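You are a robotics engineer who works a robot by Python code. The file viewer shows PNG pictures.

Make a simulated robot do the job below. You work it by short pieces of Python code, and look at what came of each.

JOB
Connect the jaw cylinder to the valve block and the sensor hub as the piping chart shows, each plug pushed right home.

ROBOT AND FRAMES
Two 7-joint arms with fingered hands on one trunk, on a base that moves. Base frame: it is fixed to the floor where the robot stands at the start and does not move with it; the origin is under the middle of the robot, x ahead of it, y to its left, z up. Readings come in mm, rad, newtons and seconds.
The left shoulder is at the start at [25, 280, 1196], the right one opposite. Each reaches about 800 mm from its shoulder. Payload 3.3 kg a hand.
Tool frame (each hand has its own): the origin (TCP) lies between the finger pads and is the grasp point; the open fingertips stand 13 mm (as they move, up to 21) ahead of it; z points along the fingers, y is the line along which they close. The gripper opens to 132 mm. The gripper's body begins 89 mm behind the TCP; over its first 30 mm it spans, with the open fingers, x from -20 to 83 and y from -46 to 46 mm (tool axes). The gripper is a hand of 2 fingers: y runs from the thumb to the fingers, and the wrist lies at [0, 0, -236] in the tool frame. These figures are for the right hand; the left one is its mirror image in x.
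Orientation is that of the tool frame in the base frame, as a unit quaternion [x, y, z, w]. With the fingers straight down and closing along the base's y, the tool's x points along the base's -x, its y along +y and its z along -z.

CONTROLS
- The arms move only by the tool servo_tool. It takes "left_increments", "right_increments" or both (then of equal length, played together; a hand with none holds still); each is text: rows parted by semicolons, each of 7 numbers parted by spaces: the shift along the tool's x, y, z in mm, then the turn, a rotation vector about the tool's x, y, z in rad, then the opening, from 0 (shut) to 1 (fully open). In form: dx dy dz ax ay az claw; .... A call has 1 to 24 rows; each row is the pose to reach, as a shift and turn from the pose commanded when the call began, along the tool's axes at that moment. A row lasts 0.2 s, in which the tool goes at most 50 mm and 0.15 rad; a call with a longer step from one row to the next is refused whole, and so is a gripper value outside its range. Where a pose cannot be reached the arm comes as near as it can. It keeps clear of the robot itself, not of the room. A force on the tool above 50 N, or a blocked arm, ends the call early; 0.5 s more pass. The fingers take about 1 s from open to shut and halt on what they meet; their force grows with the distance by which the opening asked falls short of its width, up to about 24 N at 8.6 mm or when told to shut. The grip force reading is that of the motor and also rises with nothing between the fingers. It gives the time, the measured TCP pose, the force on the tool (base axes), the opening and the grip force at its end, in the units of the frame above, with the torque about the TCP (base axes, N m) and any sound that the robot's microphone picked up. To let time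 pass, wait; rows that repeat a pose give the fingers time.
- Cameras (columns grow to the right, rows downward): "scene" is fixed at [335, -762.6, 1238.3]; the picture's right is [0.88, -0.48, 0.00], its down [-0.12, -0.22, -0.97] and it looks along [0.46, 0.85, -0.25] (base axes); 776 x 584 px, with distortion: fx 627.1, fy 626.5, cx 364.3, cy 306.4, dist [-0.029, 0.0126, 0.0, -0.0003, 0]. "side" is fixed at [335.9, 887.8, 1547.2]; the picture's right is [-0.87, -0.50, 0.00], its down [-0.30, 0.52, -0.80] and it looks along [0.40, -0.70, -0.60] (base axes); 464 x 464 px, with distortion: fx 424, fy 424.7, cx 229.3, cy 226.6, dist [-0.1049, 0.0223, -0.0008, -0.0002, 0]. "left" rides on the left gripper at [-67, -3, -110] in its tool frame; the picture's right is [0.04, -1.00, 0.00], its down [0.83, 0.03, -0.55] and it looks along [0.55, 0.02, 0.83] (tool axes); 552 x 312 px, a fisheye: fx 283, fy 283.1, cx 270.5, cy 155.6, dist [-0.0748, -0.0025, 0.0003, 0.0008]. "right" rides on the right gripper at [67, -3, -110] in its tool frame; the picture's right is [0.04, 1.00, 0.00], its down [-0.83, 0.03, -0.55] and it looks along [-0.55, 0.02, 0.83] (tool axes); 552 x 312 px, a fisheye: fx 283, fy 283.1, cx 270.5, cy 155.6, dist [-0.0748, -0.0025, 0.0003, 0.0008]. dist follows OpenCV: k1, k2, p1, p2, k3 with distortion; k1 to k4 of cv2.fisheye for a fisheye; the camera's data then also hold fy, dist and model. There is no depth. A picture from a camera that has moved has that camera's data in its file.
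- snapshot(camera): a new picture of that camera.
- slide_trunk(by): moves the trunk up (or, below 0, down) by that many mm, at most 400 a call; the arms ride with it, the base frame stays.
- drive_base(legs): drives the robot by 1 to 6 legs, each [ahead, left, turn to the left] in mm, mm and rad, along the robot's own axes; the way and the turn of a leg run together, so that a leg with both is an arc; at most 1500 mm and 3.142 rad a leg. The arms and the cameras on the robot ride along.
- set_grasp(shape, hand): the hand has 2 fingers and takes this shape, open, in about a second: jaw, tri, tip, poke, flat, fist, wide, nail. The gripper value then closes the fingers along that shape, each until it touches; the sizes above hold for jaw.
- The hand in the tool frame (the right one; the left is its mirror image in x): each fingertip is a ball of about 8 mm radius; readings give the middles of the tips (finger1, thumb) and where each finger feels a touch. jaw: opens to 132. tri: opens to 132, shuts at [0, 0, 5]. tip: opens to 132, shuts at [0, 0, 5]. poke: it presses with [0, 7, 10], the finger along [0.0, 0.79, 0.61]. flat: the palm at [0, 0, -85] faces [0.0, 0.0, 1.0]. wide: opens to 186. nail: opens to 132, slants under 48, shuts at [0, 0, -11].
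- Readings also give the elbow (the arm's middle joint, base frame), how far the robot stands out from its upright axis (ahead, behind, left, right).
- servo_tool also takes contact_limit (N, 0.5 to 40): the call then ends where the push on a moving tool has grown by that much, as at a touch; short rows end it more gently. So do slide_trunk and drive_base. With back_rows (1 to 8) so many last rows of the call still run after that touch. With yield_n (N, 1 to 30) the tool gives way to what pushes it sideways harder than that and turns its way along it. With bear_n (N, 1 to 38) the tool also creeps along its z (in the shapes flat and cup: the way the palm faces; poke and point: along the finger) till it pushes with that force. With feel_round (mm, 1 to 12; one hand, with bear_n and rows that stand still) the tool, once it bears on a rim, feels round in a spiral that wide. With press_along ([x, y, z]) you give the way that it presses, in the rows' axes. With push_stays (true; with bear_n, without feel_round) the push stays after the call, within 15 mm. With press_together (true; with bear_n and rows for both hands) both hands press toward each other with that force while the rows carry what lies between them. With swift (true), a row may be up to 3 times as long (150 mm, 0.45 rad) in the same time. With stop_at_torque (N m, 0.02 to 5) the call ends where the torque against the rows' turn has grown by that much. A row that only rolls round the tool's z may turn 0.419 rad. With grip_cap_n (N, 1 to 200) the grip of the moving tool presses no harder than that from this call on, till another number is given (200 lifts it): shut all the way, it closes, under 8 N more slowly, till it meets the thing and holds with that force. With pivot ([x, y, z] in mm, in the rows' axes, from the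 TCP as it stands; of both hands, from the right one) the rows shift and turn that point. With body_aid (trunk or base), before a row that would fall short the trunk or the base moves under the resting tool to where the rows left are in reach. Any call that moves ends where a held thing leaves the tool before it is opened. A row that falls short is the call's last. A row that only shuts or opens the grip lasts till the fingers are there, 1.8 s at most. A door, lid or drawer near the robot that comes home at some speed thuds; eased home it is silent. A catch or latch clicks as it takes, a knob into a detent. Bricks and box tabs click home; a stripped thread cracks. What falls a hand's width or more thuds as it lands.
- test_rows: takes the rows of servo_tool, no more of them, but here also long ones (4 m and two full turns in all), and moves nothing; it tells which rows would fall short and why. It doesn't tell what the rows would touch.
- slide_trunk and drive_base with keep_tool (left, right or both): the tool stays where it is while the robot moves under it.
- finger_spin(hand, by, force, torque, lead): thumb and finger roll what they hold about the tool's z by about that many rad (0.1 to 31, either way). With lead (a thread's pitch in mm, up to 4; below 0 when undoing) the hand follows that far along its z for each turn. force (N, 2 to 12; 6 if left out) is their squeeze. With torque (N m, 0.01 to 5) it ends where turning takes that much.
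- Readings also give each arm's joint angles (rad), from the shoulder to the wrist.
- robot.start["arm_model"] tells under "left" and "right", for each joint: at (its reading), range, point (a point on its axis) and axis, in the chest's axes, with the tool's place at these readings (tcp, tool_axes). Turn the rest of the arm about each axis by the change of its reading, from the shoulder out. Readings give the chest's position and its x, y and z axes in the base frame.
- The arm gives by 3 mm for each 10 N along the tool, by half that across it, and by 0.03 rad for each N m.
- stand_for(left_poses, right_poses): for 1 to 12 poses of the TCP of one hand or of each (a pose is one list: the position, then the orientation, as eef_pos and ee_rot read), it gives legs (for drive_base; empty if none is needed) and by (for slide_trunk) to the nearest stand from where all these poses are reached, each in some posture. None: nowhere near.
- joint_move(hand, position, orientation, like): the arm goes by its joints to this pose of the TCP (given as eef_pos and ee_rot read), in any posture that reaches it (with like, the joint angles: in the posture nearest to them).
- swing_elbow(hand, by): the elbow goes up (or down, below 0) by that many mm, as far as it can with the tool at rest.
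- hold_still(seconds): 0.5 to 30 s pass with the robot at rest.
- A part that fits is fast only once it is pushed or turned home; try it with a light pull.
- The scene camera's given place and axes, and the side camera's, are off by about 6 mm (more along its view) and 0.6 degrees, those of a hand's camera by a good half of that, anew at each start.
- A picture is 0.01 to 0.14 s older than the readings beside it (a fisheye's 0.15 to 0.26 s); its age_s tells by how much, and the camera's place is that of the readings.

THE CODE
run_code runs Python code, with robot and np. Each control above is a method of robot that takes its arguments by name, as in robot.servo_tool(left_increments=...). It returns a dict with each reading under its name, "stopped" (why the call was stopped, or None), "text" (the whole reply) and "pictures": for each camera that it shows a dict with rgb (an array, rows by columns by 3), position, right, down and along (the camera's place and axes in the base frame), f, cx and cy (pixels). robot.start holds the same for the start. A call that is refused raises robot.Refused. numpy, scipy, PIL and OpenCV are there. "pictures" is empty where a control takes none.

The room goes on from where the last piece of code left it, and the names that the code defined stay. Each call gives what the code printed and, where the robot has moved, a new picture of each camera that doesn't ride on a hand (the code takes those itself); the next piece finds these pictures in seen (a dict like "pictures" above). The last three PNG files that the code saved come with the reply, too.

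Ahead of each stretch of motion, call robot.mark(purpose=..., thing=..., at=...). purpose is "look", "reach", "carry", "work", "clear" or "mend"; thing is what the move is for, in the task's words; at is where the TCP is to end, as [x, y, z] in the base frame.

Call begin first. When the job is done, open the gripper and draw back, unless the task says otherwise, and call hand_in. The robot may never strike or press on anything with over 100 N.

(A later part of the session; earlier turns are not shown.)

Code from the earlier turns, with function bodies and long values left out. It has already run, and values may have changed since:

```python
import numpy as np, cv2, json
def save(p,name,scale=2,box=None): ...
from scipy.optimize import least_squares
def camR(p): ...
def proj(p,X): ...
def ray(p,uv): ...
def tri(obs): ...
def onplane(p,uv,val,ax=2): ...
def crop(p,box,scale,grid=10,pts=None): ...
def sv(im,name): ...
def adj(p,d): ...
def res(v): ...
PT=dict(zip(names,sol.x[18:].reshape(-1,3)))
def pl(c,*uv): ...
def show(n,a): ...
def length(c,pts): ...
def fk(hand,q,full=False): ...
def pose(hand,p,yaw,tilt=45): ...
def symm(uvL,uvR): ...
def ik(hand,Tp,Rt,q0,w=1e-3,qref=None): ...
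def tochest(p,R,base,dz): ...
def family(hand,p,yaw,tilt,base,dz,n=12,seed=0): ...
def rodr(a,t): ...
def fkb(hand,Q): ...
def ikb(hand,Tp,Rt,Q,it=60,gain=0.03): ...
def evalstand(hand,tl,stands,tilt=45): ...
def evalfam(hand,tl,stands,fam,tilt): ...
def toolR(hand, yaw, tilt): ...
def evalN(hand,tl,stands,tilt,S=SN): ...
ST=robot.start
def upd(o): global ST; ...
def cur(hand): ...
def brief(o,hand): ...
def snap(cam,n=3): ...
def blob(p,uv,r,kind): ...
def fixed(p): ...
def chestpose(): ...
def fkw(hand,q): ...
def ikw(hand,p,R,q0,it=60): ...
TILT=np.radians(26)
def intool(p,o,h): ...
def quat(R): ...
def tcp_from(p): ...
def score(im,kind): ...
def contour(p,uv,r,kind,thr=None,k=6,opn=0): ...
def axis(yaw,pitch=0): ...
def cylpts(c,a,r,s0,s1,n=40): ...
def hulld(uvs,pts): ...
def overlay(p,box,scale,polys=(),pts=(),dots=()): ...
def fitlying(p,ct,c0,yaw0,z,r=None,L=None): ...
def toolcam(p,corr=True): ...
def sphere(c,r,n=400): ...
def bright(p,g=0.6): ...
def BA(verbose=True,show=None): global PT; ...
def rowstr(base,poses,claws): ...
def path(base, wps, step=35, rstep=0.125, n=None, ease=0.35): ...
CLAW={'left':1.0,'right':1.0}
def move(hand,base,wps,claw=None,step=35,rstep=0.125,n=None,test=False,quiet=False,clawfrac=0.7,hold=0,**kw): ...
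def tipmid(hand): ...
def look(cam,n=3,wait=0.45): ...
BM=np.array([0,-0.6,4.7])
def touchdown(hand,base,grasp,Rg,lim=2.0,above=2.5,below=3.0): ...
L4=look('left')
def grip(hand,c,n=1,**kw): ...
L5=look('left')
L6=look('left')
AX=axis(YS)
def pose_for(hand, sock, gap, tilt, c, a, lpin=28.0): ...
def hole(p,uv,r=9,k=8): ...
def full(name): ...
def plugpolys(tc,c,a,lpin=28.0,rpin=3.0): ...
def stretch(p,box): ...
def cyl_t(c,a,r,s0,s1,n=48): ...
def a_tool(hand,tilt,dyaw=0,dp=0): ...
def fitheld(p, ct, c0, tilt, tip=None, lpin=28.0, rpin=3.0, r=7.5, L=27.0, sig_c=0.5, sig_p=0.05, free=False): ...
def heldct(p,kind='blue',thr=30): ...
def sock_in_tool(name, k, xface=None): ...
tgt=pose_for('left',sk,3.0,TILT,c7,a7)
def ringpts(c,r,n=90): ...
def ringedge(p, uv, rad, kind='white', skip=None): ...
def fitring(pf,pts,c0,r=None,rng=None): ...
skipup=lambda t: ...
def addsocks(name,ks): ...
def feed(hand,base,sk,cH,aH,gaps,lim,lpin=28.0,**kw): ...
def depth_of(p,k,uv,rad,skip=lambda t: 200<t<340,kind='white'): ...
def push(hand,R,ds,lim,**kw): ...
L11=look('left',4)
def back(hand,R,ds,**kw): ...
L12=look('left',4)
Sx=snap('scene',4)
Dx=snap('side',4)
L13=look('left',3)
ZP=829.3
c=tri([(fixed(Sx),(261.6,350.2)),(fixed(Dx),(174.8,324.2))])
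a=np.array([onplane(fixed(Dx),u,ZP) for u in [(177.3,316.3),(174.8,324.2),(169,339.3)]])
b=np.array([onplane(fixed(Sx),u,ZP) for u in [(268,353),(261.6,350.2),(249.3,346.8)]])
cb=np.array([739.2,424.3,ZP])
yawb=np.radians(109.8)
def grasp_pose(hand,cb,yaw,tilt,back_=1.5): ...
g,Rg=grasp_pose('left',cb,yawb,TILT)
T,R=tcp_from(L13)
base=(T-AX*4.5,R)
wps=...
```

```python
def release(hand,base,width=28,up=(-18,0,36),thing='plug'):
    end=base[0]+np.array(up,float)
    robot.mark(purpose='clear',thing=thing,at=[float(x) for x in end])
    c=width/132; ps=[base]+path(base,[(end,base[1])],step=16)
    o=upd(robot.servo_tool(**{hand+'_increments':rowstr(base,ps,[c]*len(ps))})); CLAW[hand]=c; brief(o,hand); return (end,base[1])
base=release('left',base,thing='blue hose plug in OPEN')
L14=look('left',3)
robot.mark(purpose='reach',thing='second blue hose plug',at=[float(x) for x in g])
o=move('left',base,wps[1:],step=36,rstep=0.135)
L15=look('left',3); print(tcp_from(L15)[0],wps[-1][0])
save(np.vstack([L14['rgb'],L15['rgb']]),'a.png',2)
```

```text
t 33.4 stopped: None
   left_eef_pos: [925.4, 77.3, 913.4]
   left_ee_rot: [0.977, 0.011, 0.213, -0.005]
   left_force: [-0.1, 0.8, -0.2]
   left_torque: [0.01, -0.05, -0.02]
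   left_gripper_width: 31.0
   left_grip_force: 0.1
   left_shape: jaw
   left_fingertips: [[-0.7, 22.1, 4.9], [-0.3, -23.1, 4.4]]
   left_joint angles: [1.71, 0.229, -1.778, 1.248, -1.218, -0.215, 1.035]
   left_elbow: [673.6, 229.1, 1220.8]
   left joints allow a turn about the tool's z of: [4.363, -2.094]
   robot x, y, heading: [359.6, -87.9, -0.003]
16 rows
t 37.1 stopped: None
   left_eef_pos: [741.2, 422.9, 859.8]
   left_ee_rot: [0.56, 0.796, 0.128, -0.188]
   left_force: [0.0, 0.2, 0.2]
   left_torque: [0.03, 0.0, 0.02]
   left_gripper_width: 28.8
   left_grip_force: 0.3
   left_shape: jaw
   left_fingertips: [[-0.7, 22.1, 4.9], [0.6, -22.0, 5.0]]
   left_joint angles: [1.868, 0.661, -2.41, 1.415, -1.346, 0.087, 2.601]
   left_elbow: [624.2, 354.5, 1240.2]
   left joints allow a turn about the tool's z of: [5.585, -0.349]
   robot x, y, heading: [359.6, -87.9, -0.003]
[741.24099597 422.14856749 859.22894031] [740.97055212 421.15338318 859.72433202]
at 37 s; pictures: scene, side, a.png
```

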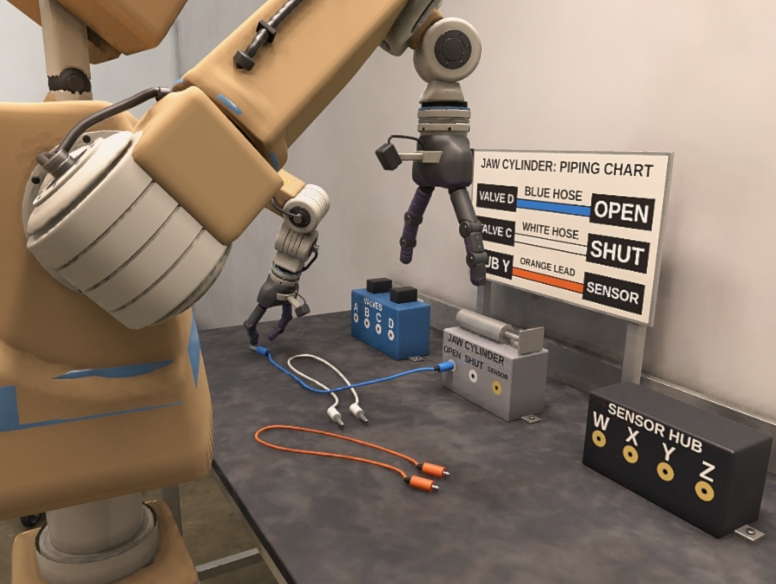

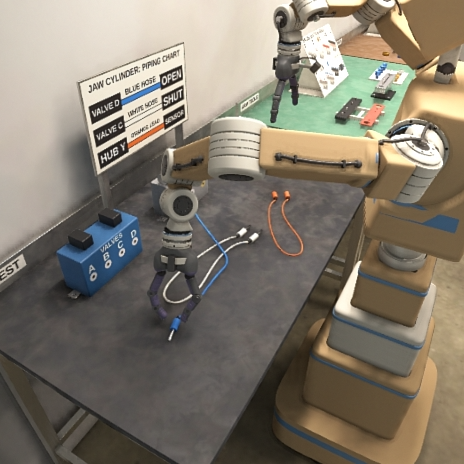

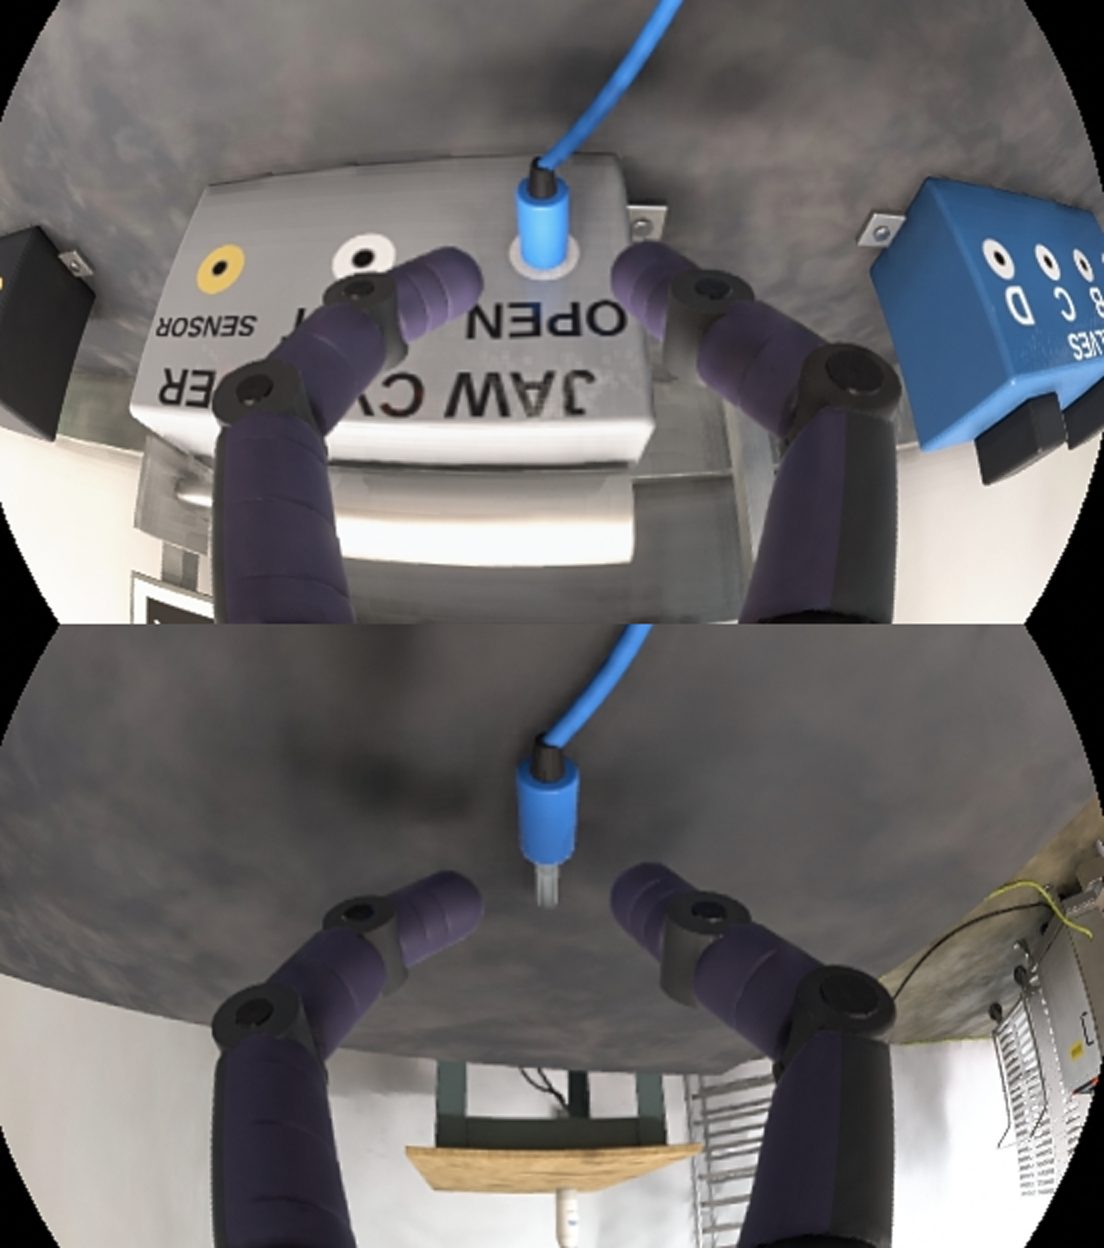

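```python
pf=fixed(L15); ct=contour(L15,(274,95),36,'blue',thr=33)
v,e=fitlying(pf,ct,cb,yawb,ZP); print(v.round(2),np.degrees(v[2]),e)
cb=np.array([v[0],v[1],ZP]); yawb=v[2]; g,Rg=grasp_pose('left',cb,yawb,TILT); print(g)
o=touchdown('left',tcp_from(L15),g,Rg,above=2.5,below=3.0)
L16=look('left'); print(tcp_from(L16)[0])
sv(np.hstack([crop(bright(L4,.8),(215,85,335,195),5),crop(bright(L16,.8),(215,85,335,195),5)]),'a.png')
```

```text
[739.57 422.15   1.9    7.22  25.76] 108.68518947308 0.13290392257454187
[741.28346966 418.9727936  835.72433202]
t 39.8 stopped: None
   left_eef_pos: [742.6, 419.9, 834.5]
   left_ee_rot: [0.57, 0.791, 0.129, -0.179]
   left_force: [0.3, -0.3, 0.5]
   left_torque: [0.0, 0.04, 0.0]
   left_gripper_width: 28.8
   left_grip_force: 0.0
   left_shape: jaw
   left_fingertips: [[-0.7, 22.1, 4.9], [0.6, -22.0, 5.0]]
   left_touch: [-, [-5.2, -25.6, 15.3]]
   left_joint angles: [1.81, 0.668, -2.402, 1.415, -1.292, 0.042, 2.602]
   left_elbow: [624.0, 355.7, 1224.4]
   left joints allow a turn about the tool's z of: [5.585, -0.349]
   robot x, y, heading: [359.6, -87.9, -0.003]
[742.34897777 419.48964198 835.97857491]
at 40 s; pictures: scene, side, a.png
```

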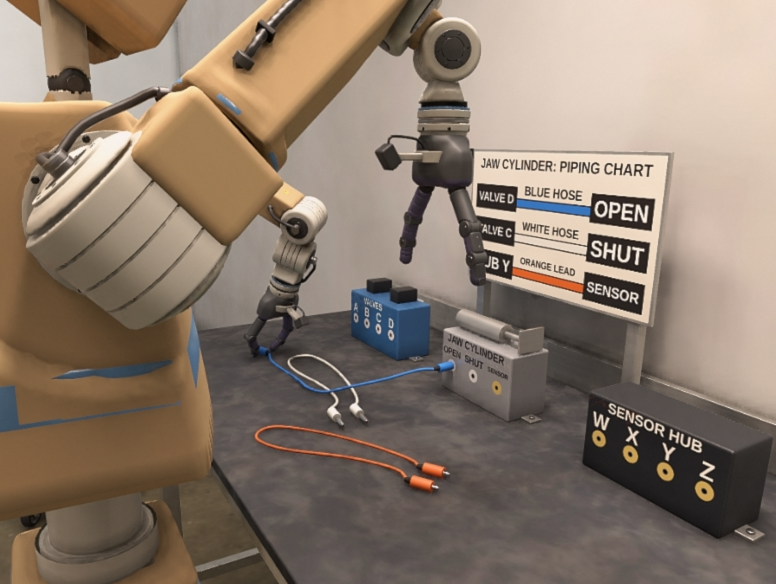

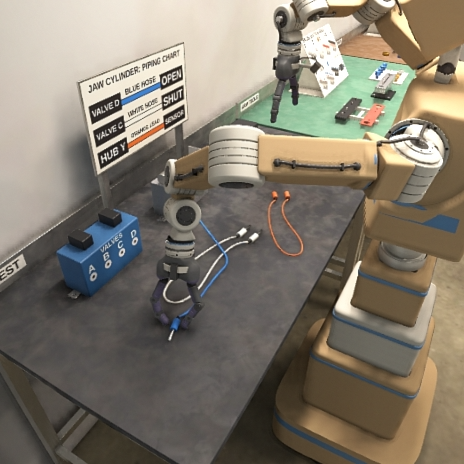

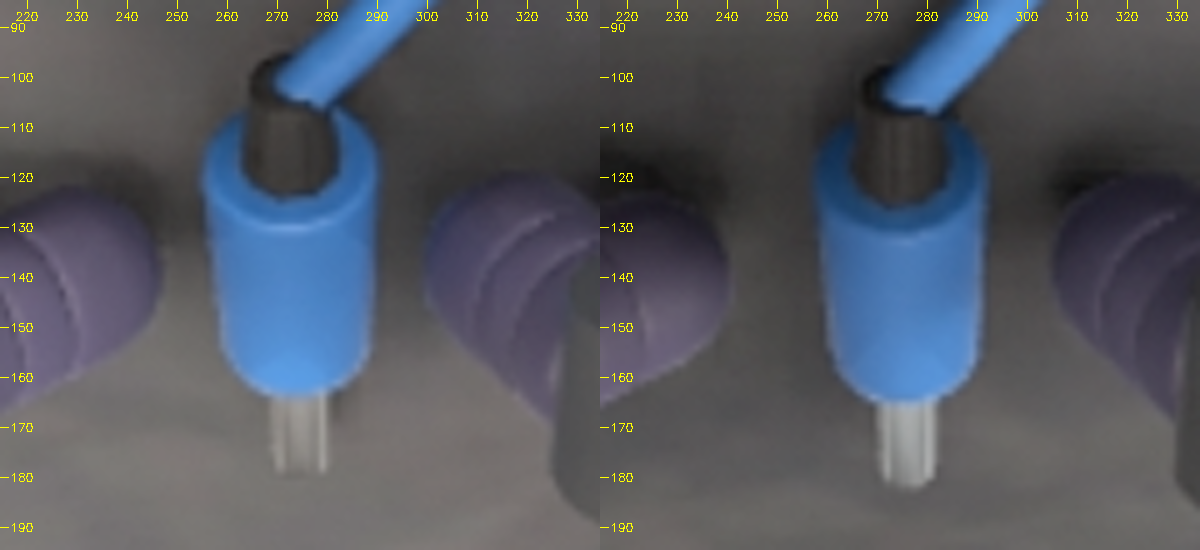

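```python
o=grip('left',0.0,1)
L17=look('left')
assert 8<ST['left_gripper_width']<15
C0=np.array([0.9,-0.55,7.6]); A0=a_tool('left',TILT,0,np.radians(0.8))
tgt=pose_for('left',PT['Dv'],22,TILT,C0,A0)
robot.mark(purpose='carry',thing='blue hose plug to valve D',at=[float(x) for x in tgt[0]])
base=tcp_from(L17)
wps=[(base[0]+[0,0,30],base[1]),(np.array([800,345,892.]),toolR('left',np.radians(55),TILT)),(tgt[0]+[-22,6,4],toolR('left',np.radians(6),TILT)),tgt]
o=move('left',base,wps,step=24,rstep=0.125,test=True)
if 'every row is in reach' in o['text']:
    o=move('left',base,wps,step=24,rstep=0.125)
    L18=look('left',6); print(tcp_from(L18)[0],tgt[0]); save(L18,'a.png',2.5)
    sv(np.hstack([crop(bright(L17,.8),(245,85,305,215),7),crop(L18,(245,85,305,215),7)]),'b.png')
```

```text
t 40.9 stopped: None
   left_eef_pos: [742.8, 419.8, 834.3]
   left_ee_rot: [0.57, 0.791, 0.129, -0.179]
   left_force: [-0.1, -0.8, 2.7]
   left_mean force: [-0.13, -0.15, 2.13]
   left_torque: [-0.05, -0.01, 0.01]
   left_gripper_width: 8.0
   left_grip_force: 23.9
   left_shape: jaw
   left_fingertips: [[-0.1, 13.5, 5.3], [-0.6, -11.2, 4.9]]
   left_touch: [[-1.9, 9.1, 5.2], [-0.8, -5.3, 7.2]]
   left_joint angles: [1.81, 0.668, -2.402, 1.414, -1.29, 0.042, 2.601]
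   left_elbow: [624.0, 355.7, 1224.4]
   left joints allow a turn about the tool's z of: [5.585, -0.349]
   robot x, y, heading: [359.6, -87.9, -0.003]
Traceback (most recent call last):
  File "code44", line 4, in <module>
    assert 8<ST['left_gripper_width']<15
           ^^^^^^^^^^^^^^^^^^^^^^^^^^^^^
AssertionError
at 41 s; pictures: scene, side
```

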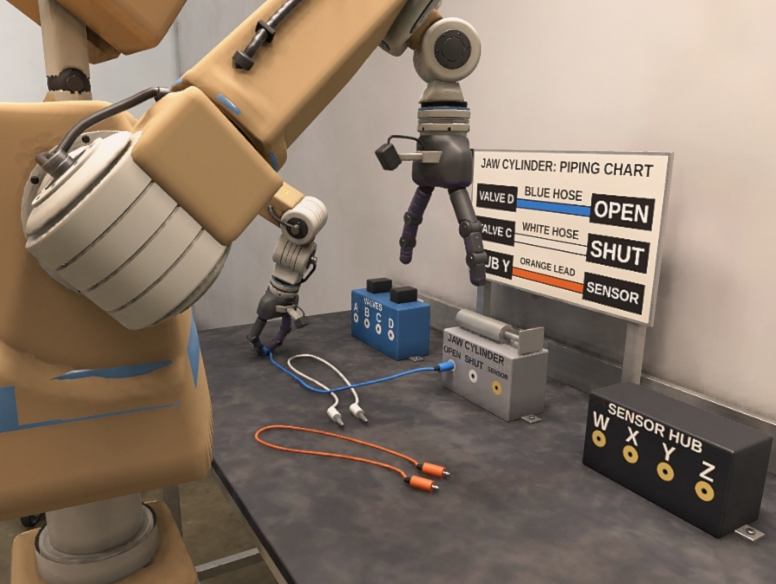

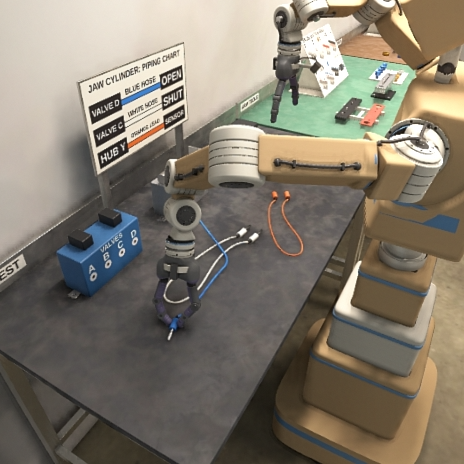

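```python
L17=look('left')
sv(np.hstack([crop(bright(L5,.8),(215,85,335,195),5),crop(bright(L17,.8),(215,85,335,195),5)]),'a.png')
```

```text
at 41 s; pictures: a.png
```

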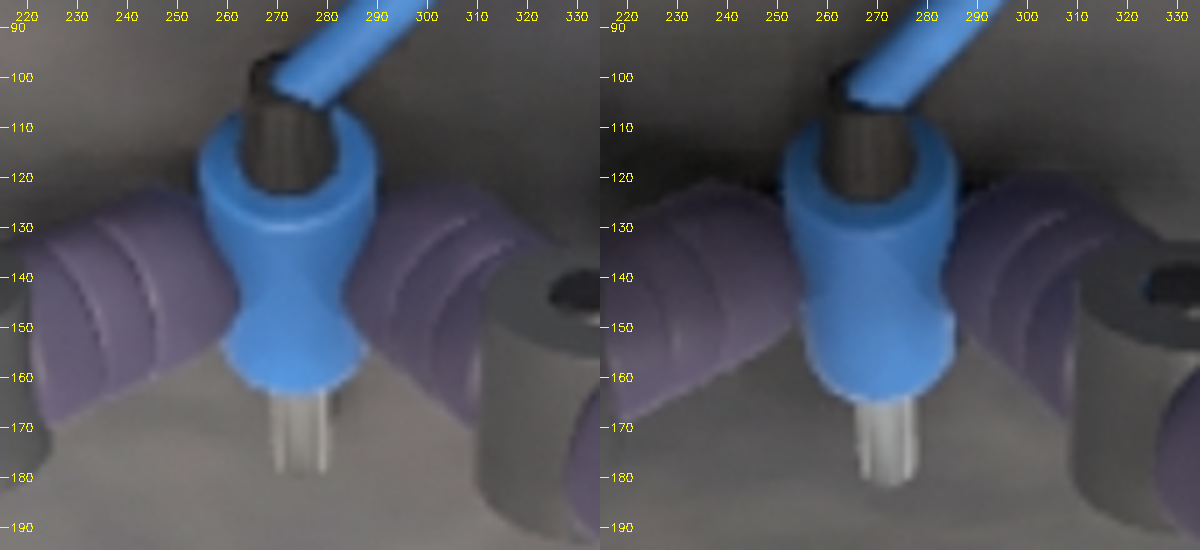

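```python
C0=np.array([0.9,-0.55,7.6]); A0=a_tool('left',TILT,0,np.radians(0.8))
tgt=pose_for('left',PT['Dv'],22,TILT,C0,A0)
robot.mark(purpose='carry',thing='blue hose plug to valve D',at=[float(x) for x in tgt[0]])
base=tcp_from(L17)
o=move('left',base,[(base[0]+[0,0,37],base[1])],step=14)
L18=look('left',4)
sv(np.hstack([crop(bright(L6,.8),(215,85,335,195),5),crop(bright(L18,.8),(215,85,335,195),5)]),'a.png')
```

```text
4 rows
t 42.2 stopped: stopped in row 4 (left hand): the held thing left the tool; the commanded pose is now the measured one
   left_eef_pos: [740.3, 420.5, 858.6]
   left_ee_rot: [0.57, 0.791, 0.129, -0.179]
   left_force: [0.0, 0.1, 0.5]
   left_torque: [0.0, 0.04, -0.01]
   left_gripper_width: 0.3
   left_grip_force: 14.9
   left_shape: jaw
   left_fingertips: [[0.2, 6.9, 6.2], [0.8, -5.9, 5.3]]
   left_joint angles: [1.869, 0.686, -2.382, 1.454, -1.351, 0.052, 2.597]
   left_elbow: [617.5, 359.1, 1240.4]
   left joints allow a turn about the tool's z of: [5.585, -0.349]
   robot x, y, heading: [359.6, -87.9, -0.003]
   stopped in row 4 (left hand): the held thing left the tool; the commanded pose is now the measured one
at 42 s; pictures: scene, side, a.png
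```

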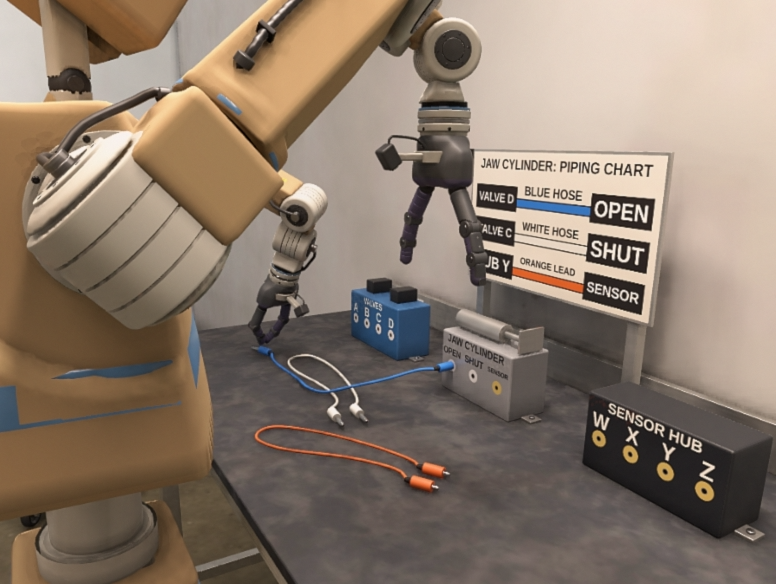

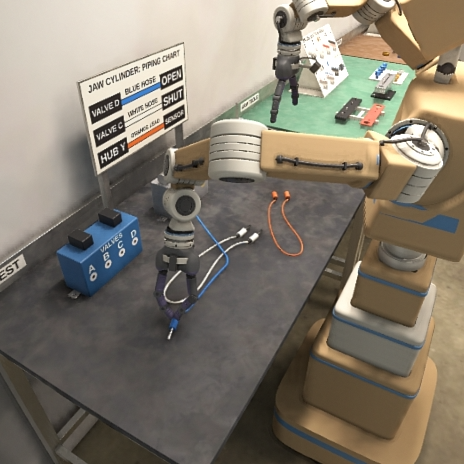

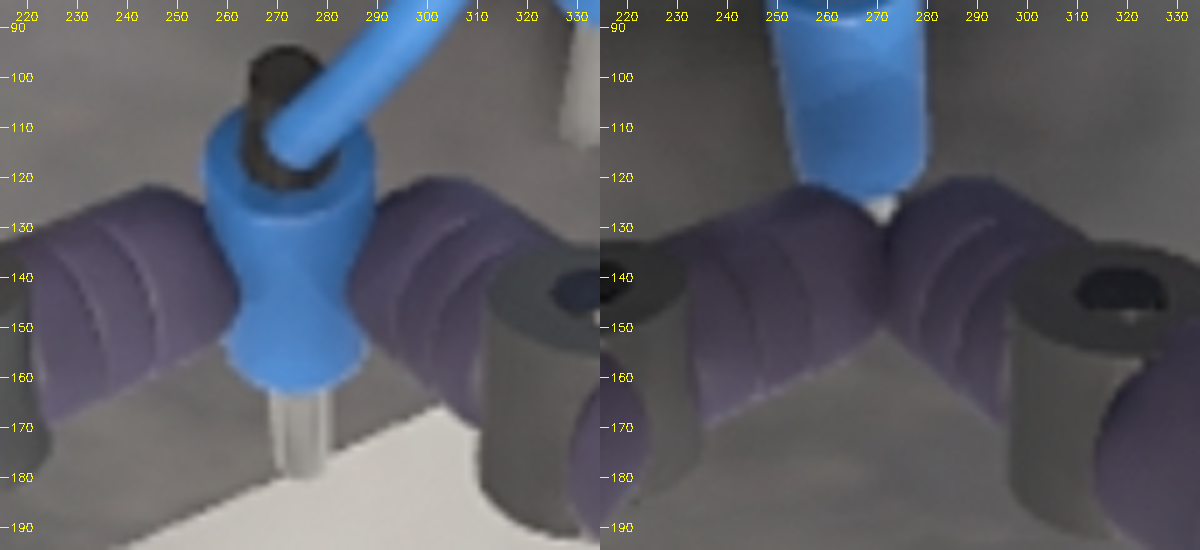

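```python
pf=fixed(L18); ct=contour(L18,(264,100),36,'blue',thr=33); ct=ct[ct[:,1]<120]
def fitlying2(p,ct,c0,yaw0,z,r=7.35,L=26.6):
    def f(v): return hulld(proj(p,cylpts(np.array([v[0],v[1],z]),axis(v[2]),r,-L/2,L/2)),ct)
    s=least_squares(f,[c0[0],c0[1],yaw0],loss='cauchy',f_scale=0.3,x_scale=[1,1,.05]); return s.x,np.median(np.abs(s.fun))
v,e=fitlying2(pf,ct,cb+[2,0,0],yawb,ZP); print(v.round(2),np.degrees(v[2]),e,tcp_from(L18)[0])
sv(overlay(L18,(220,50,320,150),7,[proj(pf,cylpts(np.array([v[0],v[1],ZP]),axis(v[2]),7.35,-13.3,13.3))],dots=ct),'a.png')
```

```text
[743.24 423.01   1.92] 109.88877677174453 0.23565782307009897 [741.85607182 417.60435242 860.04356658]
at 42 s; pictures: a.png
```

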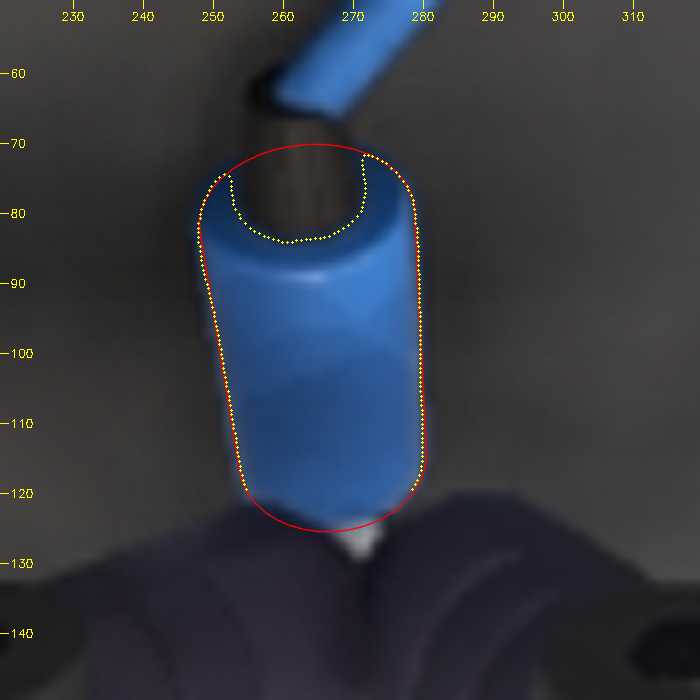

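```python
cb=np.array([v[0],v[1],ZP]); yawb=v[2]+0.005; g,Rg=grasp_pose('left',cb,yawb,TILT,back_=1.0)
robot.mark(purpose='mend',thing='second blue hose plug',at=[float(x) for x in g])
def touchdown(hand,base,grasp,Rg,lim=3.0,above=1.5,below=6.0,claw=None,pre=0):
    if claw is not None: CLAW[hand]=claw
    ps=[base]*pre+path(base,[(grasp+[0,0,above],Rg)],step=6)
    ps+=[(grasp+[0,0,z],Rg) for z in np.arange(above-0.8,-below-0.01,-0.8)]
    o=upd(robot.servo_tool(**{hand+'_increments':rowstr(base,ps,[CLAW[hand]]*len(ps))},contact_limit=lim)); brief(o,hand); return o
o=touchdown('left',tcp_from(L18),g,Rg,claw=23/132,pre=1)
L19=look('left'); print(tcp_from(L19)[0])
sv(np.hstack([crop(bright(L4,.8),(215,85,335,195),5),crop(bright(L19,.8),(215,85,335,195),5)]),'a.png')
```

```text
t 45.3 stopped: stopped in row 10 (left hand): the force on the tool changed by as much as was asked; the commanded pose now lies on the row's line, as far along as the tool got
   left_eef_pos: [744.1, 421.6, 835.4]
   left_ee_rot: [0.561, 0.797, 0.128, -0.182]
   left_force: [0.3, 0.7, -0.8]
   left_torque: [0.02, -0.02, 0.0]
   left_gripper_width: 22.3
   left_grip_force: 0.1
   left_shape: jaw
   left_fingertips: [[-0.4, 19.9, 4.3], [-0.1, -19.1, 5.3]]
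   left_joint angles: [1.791, 0.66, -2.381, 1.368, -1.311, 0.051, 2.594]
   left_elbow: [626.7, 356.1, 1222.1]
   left joints allow a turn about the tool's z of: [5.585, -0.349]
   robot x, y, heading: [359.6, -87.9, -0.003]
   stopped in row 10 (left hand): the force on the tool changed by as much as was asked; the commanded pose now lies on the row's line, as far along as the tool got
[743.93988695 420.89549765 835.56188142]
at 45 s; pictures: scene, side, a.png
```

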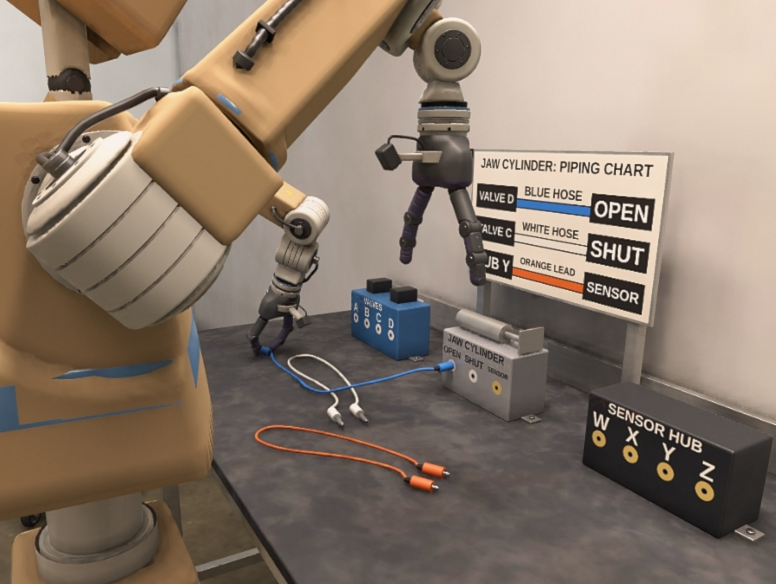

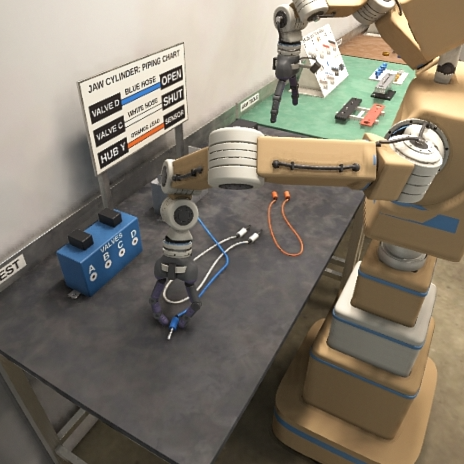

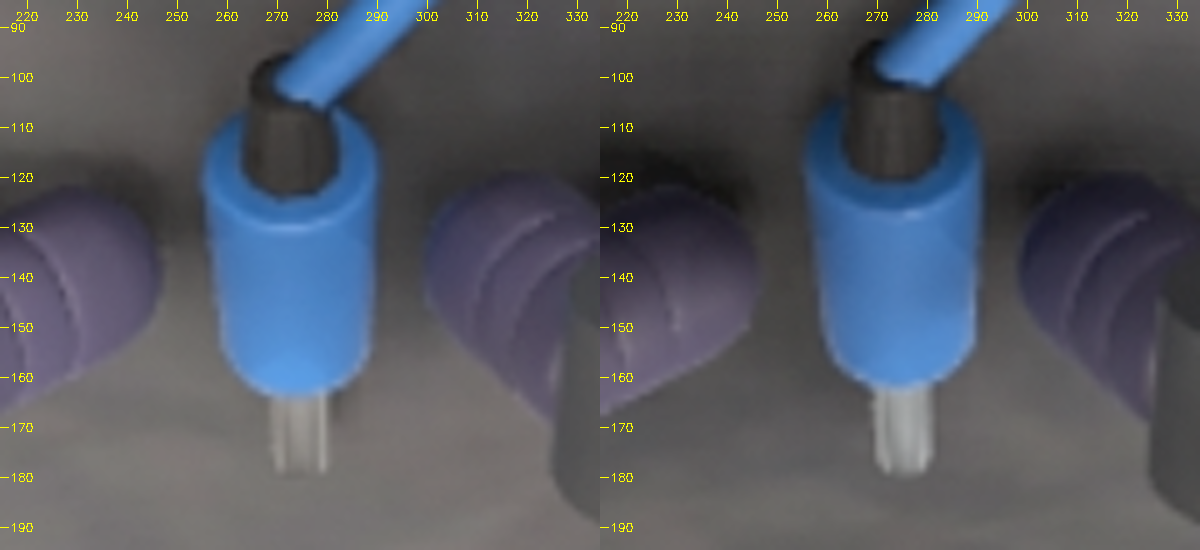

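```python
def pinch(hand,R,cap=7.9,bear=3.0,pre=3):
    dn=[float(x) for x in R.T@np.array([0,0,-1.])]
    rows=['0 0 0 0 0 0 %.4f'%CLAW[hand]]*pre+['0 0 0 0 0 0 0']*2
    o=upd(robot.servo_tool(**{hand+'_increments':'; '.join(rows)},bear_n=bear,press_along=dn,grip_cap_n=cap)); CLAW[hand]=0.0; brief(o,hand); return o
o=pinch('left',tcp_from(L19)[1])
L20=look('left'); print(tcp_from(L20)[0])
sv(np.hstack([crop(bright(L5,.8),(215,85,335,195),5),crop(bright(L20,.8),(215,85,335,195),5)]),'a.png')
```

```text
t 46.8 stopped: None
   left_eef_pos: [744.1, 422.8, 835.2]
   left_ee_rot: [0.561, 0.797, 0.128, -0.183]
   left_force: [-0.6, 0.3, 2.7]
   left_mean force: [-0.54, -0.46, 3.17]
   left_torque: [-0.01, 0.07, 0.01]
   left_gripper_width: 9.8
   left_grip_force: 8.4
   left_shape: jaw
   left_fingertips: [[0.3, 14.2, 5.2], [0.5, -13.8, 5.0]]
   left_touch: [[-1.3, 6.9, 6.6], [-2.6, -12.8, 10.9]]
   left_joint angles: [1.789, 0.66, -2.379, 1.367, -1.311, 0.051, 2.592]
   left_elbow: [626.7, 356.1, 1222.1]
   left joints allow a turn about the tool's z of: [5.585, -0.349]
   robot x, y, heading: [359.6, -87.9, -0.003]
[743.11048073 420.73446111 836.08089608]
at 47 s; pictures: scene, side, a.png
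```

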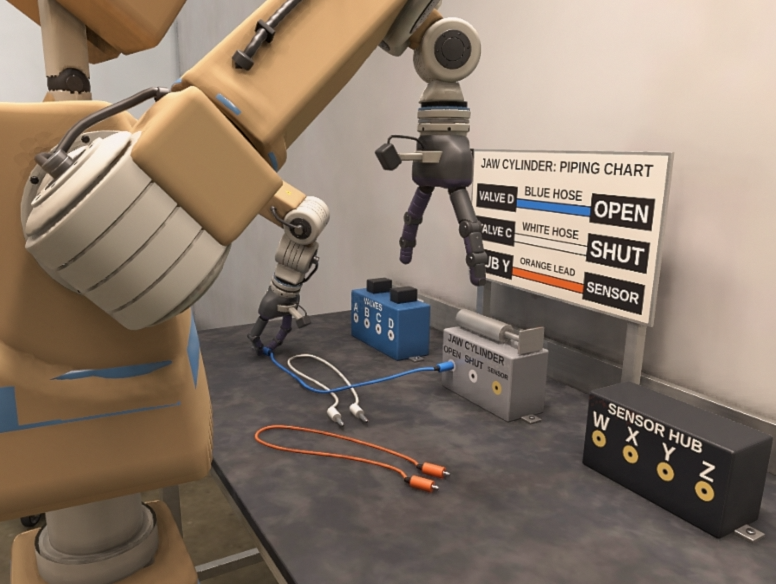

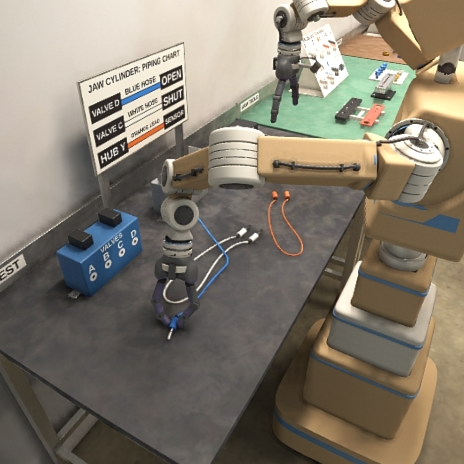

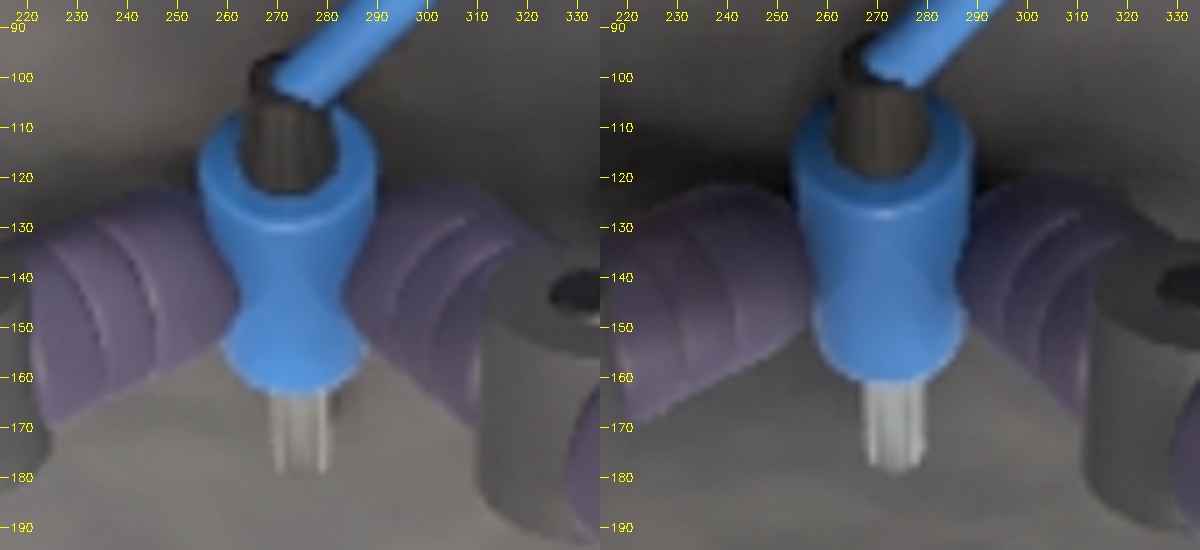

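```python
robot.mark(purpose='carry',thing='blue hose plug to valve D',at=[float(x) for x in tgt[0]])
def lift(hand,base,hs=(2,5,11,19,28,35)):
    ps=[(base[0]+[0,0,h],base[1]) for h in hs]
    o=upd(robot.servo_tool(**{hand+'_increments':rowstr(base,ps,[0]*len(ps))})); brief(o,hand); return o
o=lift('left',tcp_from(L20))
L21=look('left',4)
sv(np.hstack([crop(bright(L6,.8),(215,85,335,195),5),crop(bright(L21,.8),(215,85,335,195),5)]),'a.png')
```

```text
t 48.5 stopped: None
   left_eef_pos: [745.0, 421.6, 868.3]
   left_ee_rot: [0.561, 0.797, 0.128, -0.181]
   left_force: [-0.1, -0.2, -0.5]
   left_torque: [-0.02, 0.0, -0.02]
   left_gripper_width: 9.9
   left_grip_force: 3.4
   left_shape: jaw
   left_fingertips: [[0.0, 13.1, 5.0], [0.5, -13.8, 5.0]]
   left_touch: [[-1.3, 8.2, 6.8], [-1.3, -7.0, 6.9]]
   left_joint angles: [1.876, 0.684, -2.358, 1.419, -1.389, 0.07, 2.581]
   left_elbow: [620.4, 358.1, 1241.1]
   left joints allow a turn about the tool's z of: [5.585, -0.349]
   robot x, y, heading: [359.6, -87.9, -0.003]
at 49 s; pictures: scene, side, a.png
```

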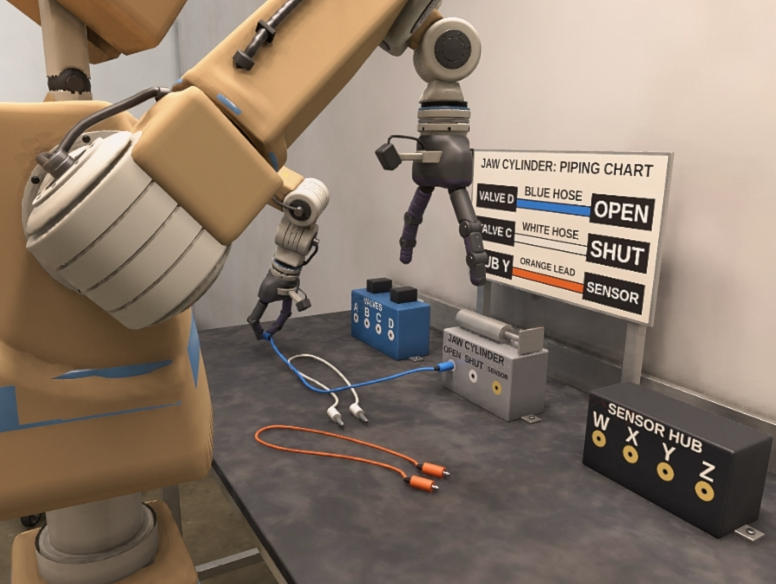

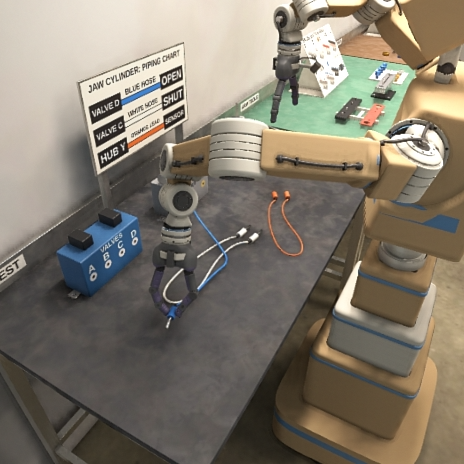

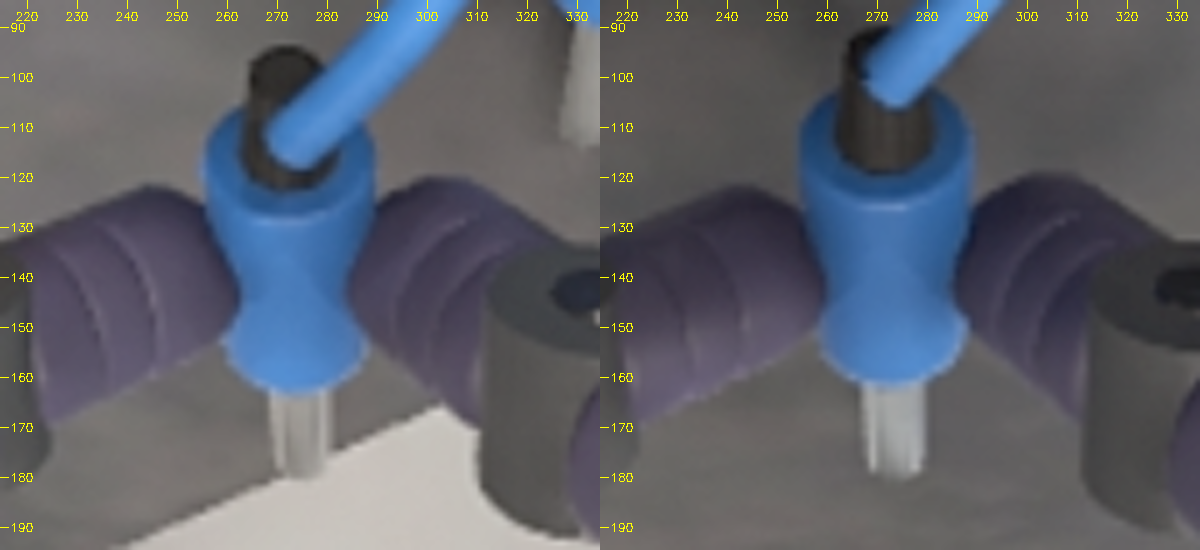

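```python
C0=np.array([-0.7,-0.4,7.3]); A0=a_tool('left',TILT,0,np.radians(2))
tgt=pose_for('left',PT['Dv'],14,TILT,C0,A0)
base=tcp_from(L21)
wps=[(np.array([805,345,882.]),toolR('left',np.radians(55),TILT)),(tgt[0]+[-24,5,2],toolR('left',np.radians(6),TILT-0.03)),tgt]
o=move('left',base,wps,step=22,rstep=0.12,test=True)
if 'every row is in reach' in o['text']:
    o=move('left',base,wps,step=22,rstep=0.12)
    L22=look('left',6); print(tcp_from(L22)[0],tgt[0]); save(L22,'a.png',2.5)
    sv(np.hstack([crop(bright(L20,.8),(245,85,305,215),7),crop(L22,(245,85,305,215),7)]),'b.png')
```

```text
18 rows: every row is in reach
left fingertips at the last pose, as now bent (base frame): [[908.0, 268.0, 872.0], [907.0, 295.0, 873.0]]
18 rows
t 52.5 stopped: None
   left_eef_pos: [907.3, 281.0, 878.8]
   left_ee_rot: [0.978, 0.007, 0.208, -0.001]
   left_force: [0.5, -0.9, -0.4]
   left_torque: [0.0, 0.01, 0.02]
   left_gripper_width: 9.8
   left_grip_force: 3.4
   left_shape: jaw
   left_fingertips: [[0.0, 13.1, 5.0], [0.5, -13.8, 5.0]]
   left_touch: [[-0.8, 6.6, 7.4], [-1.8, -7.0, 6.6]]
   left_joint angles: [1.806, 0.742, -2.121, 1.454, -0.867, -0.087, 0.742]
   left_elbow: [612.4, 371.2, 1230.2]
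   left joints allow a turn about the tool's z of: [3.84, -2.443]
   robot x, y, heading: [359.6, -87.9, -0.003]
[906.86158916 279.94747366 878.68222883] [904.90311688 279.32003201 877.50629845]
at 53 s; pictures: scene, side, a.png, b.png
```

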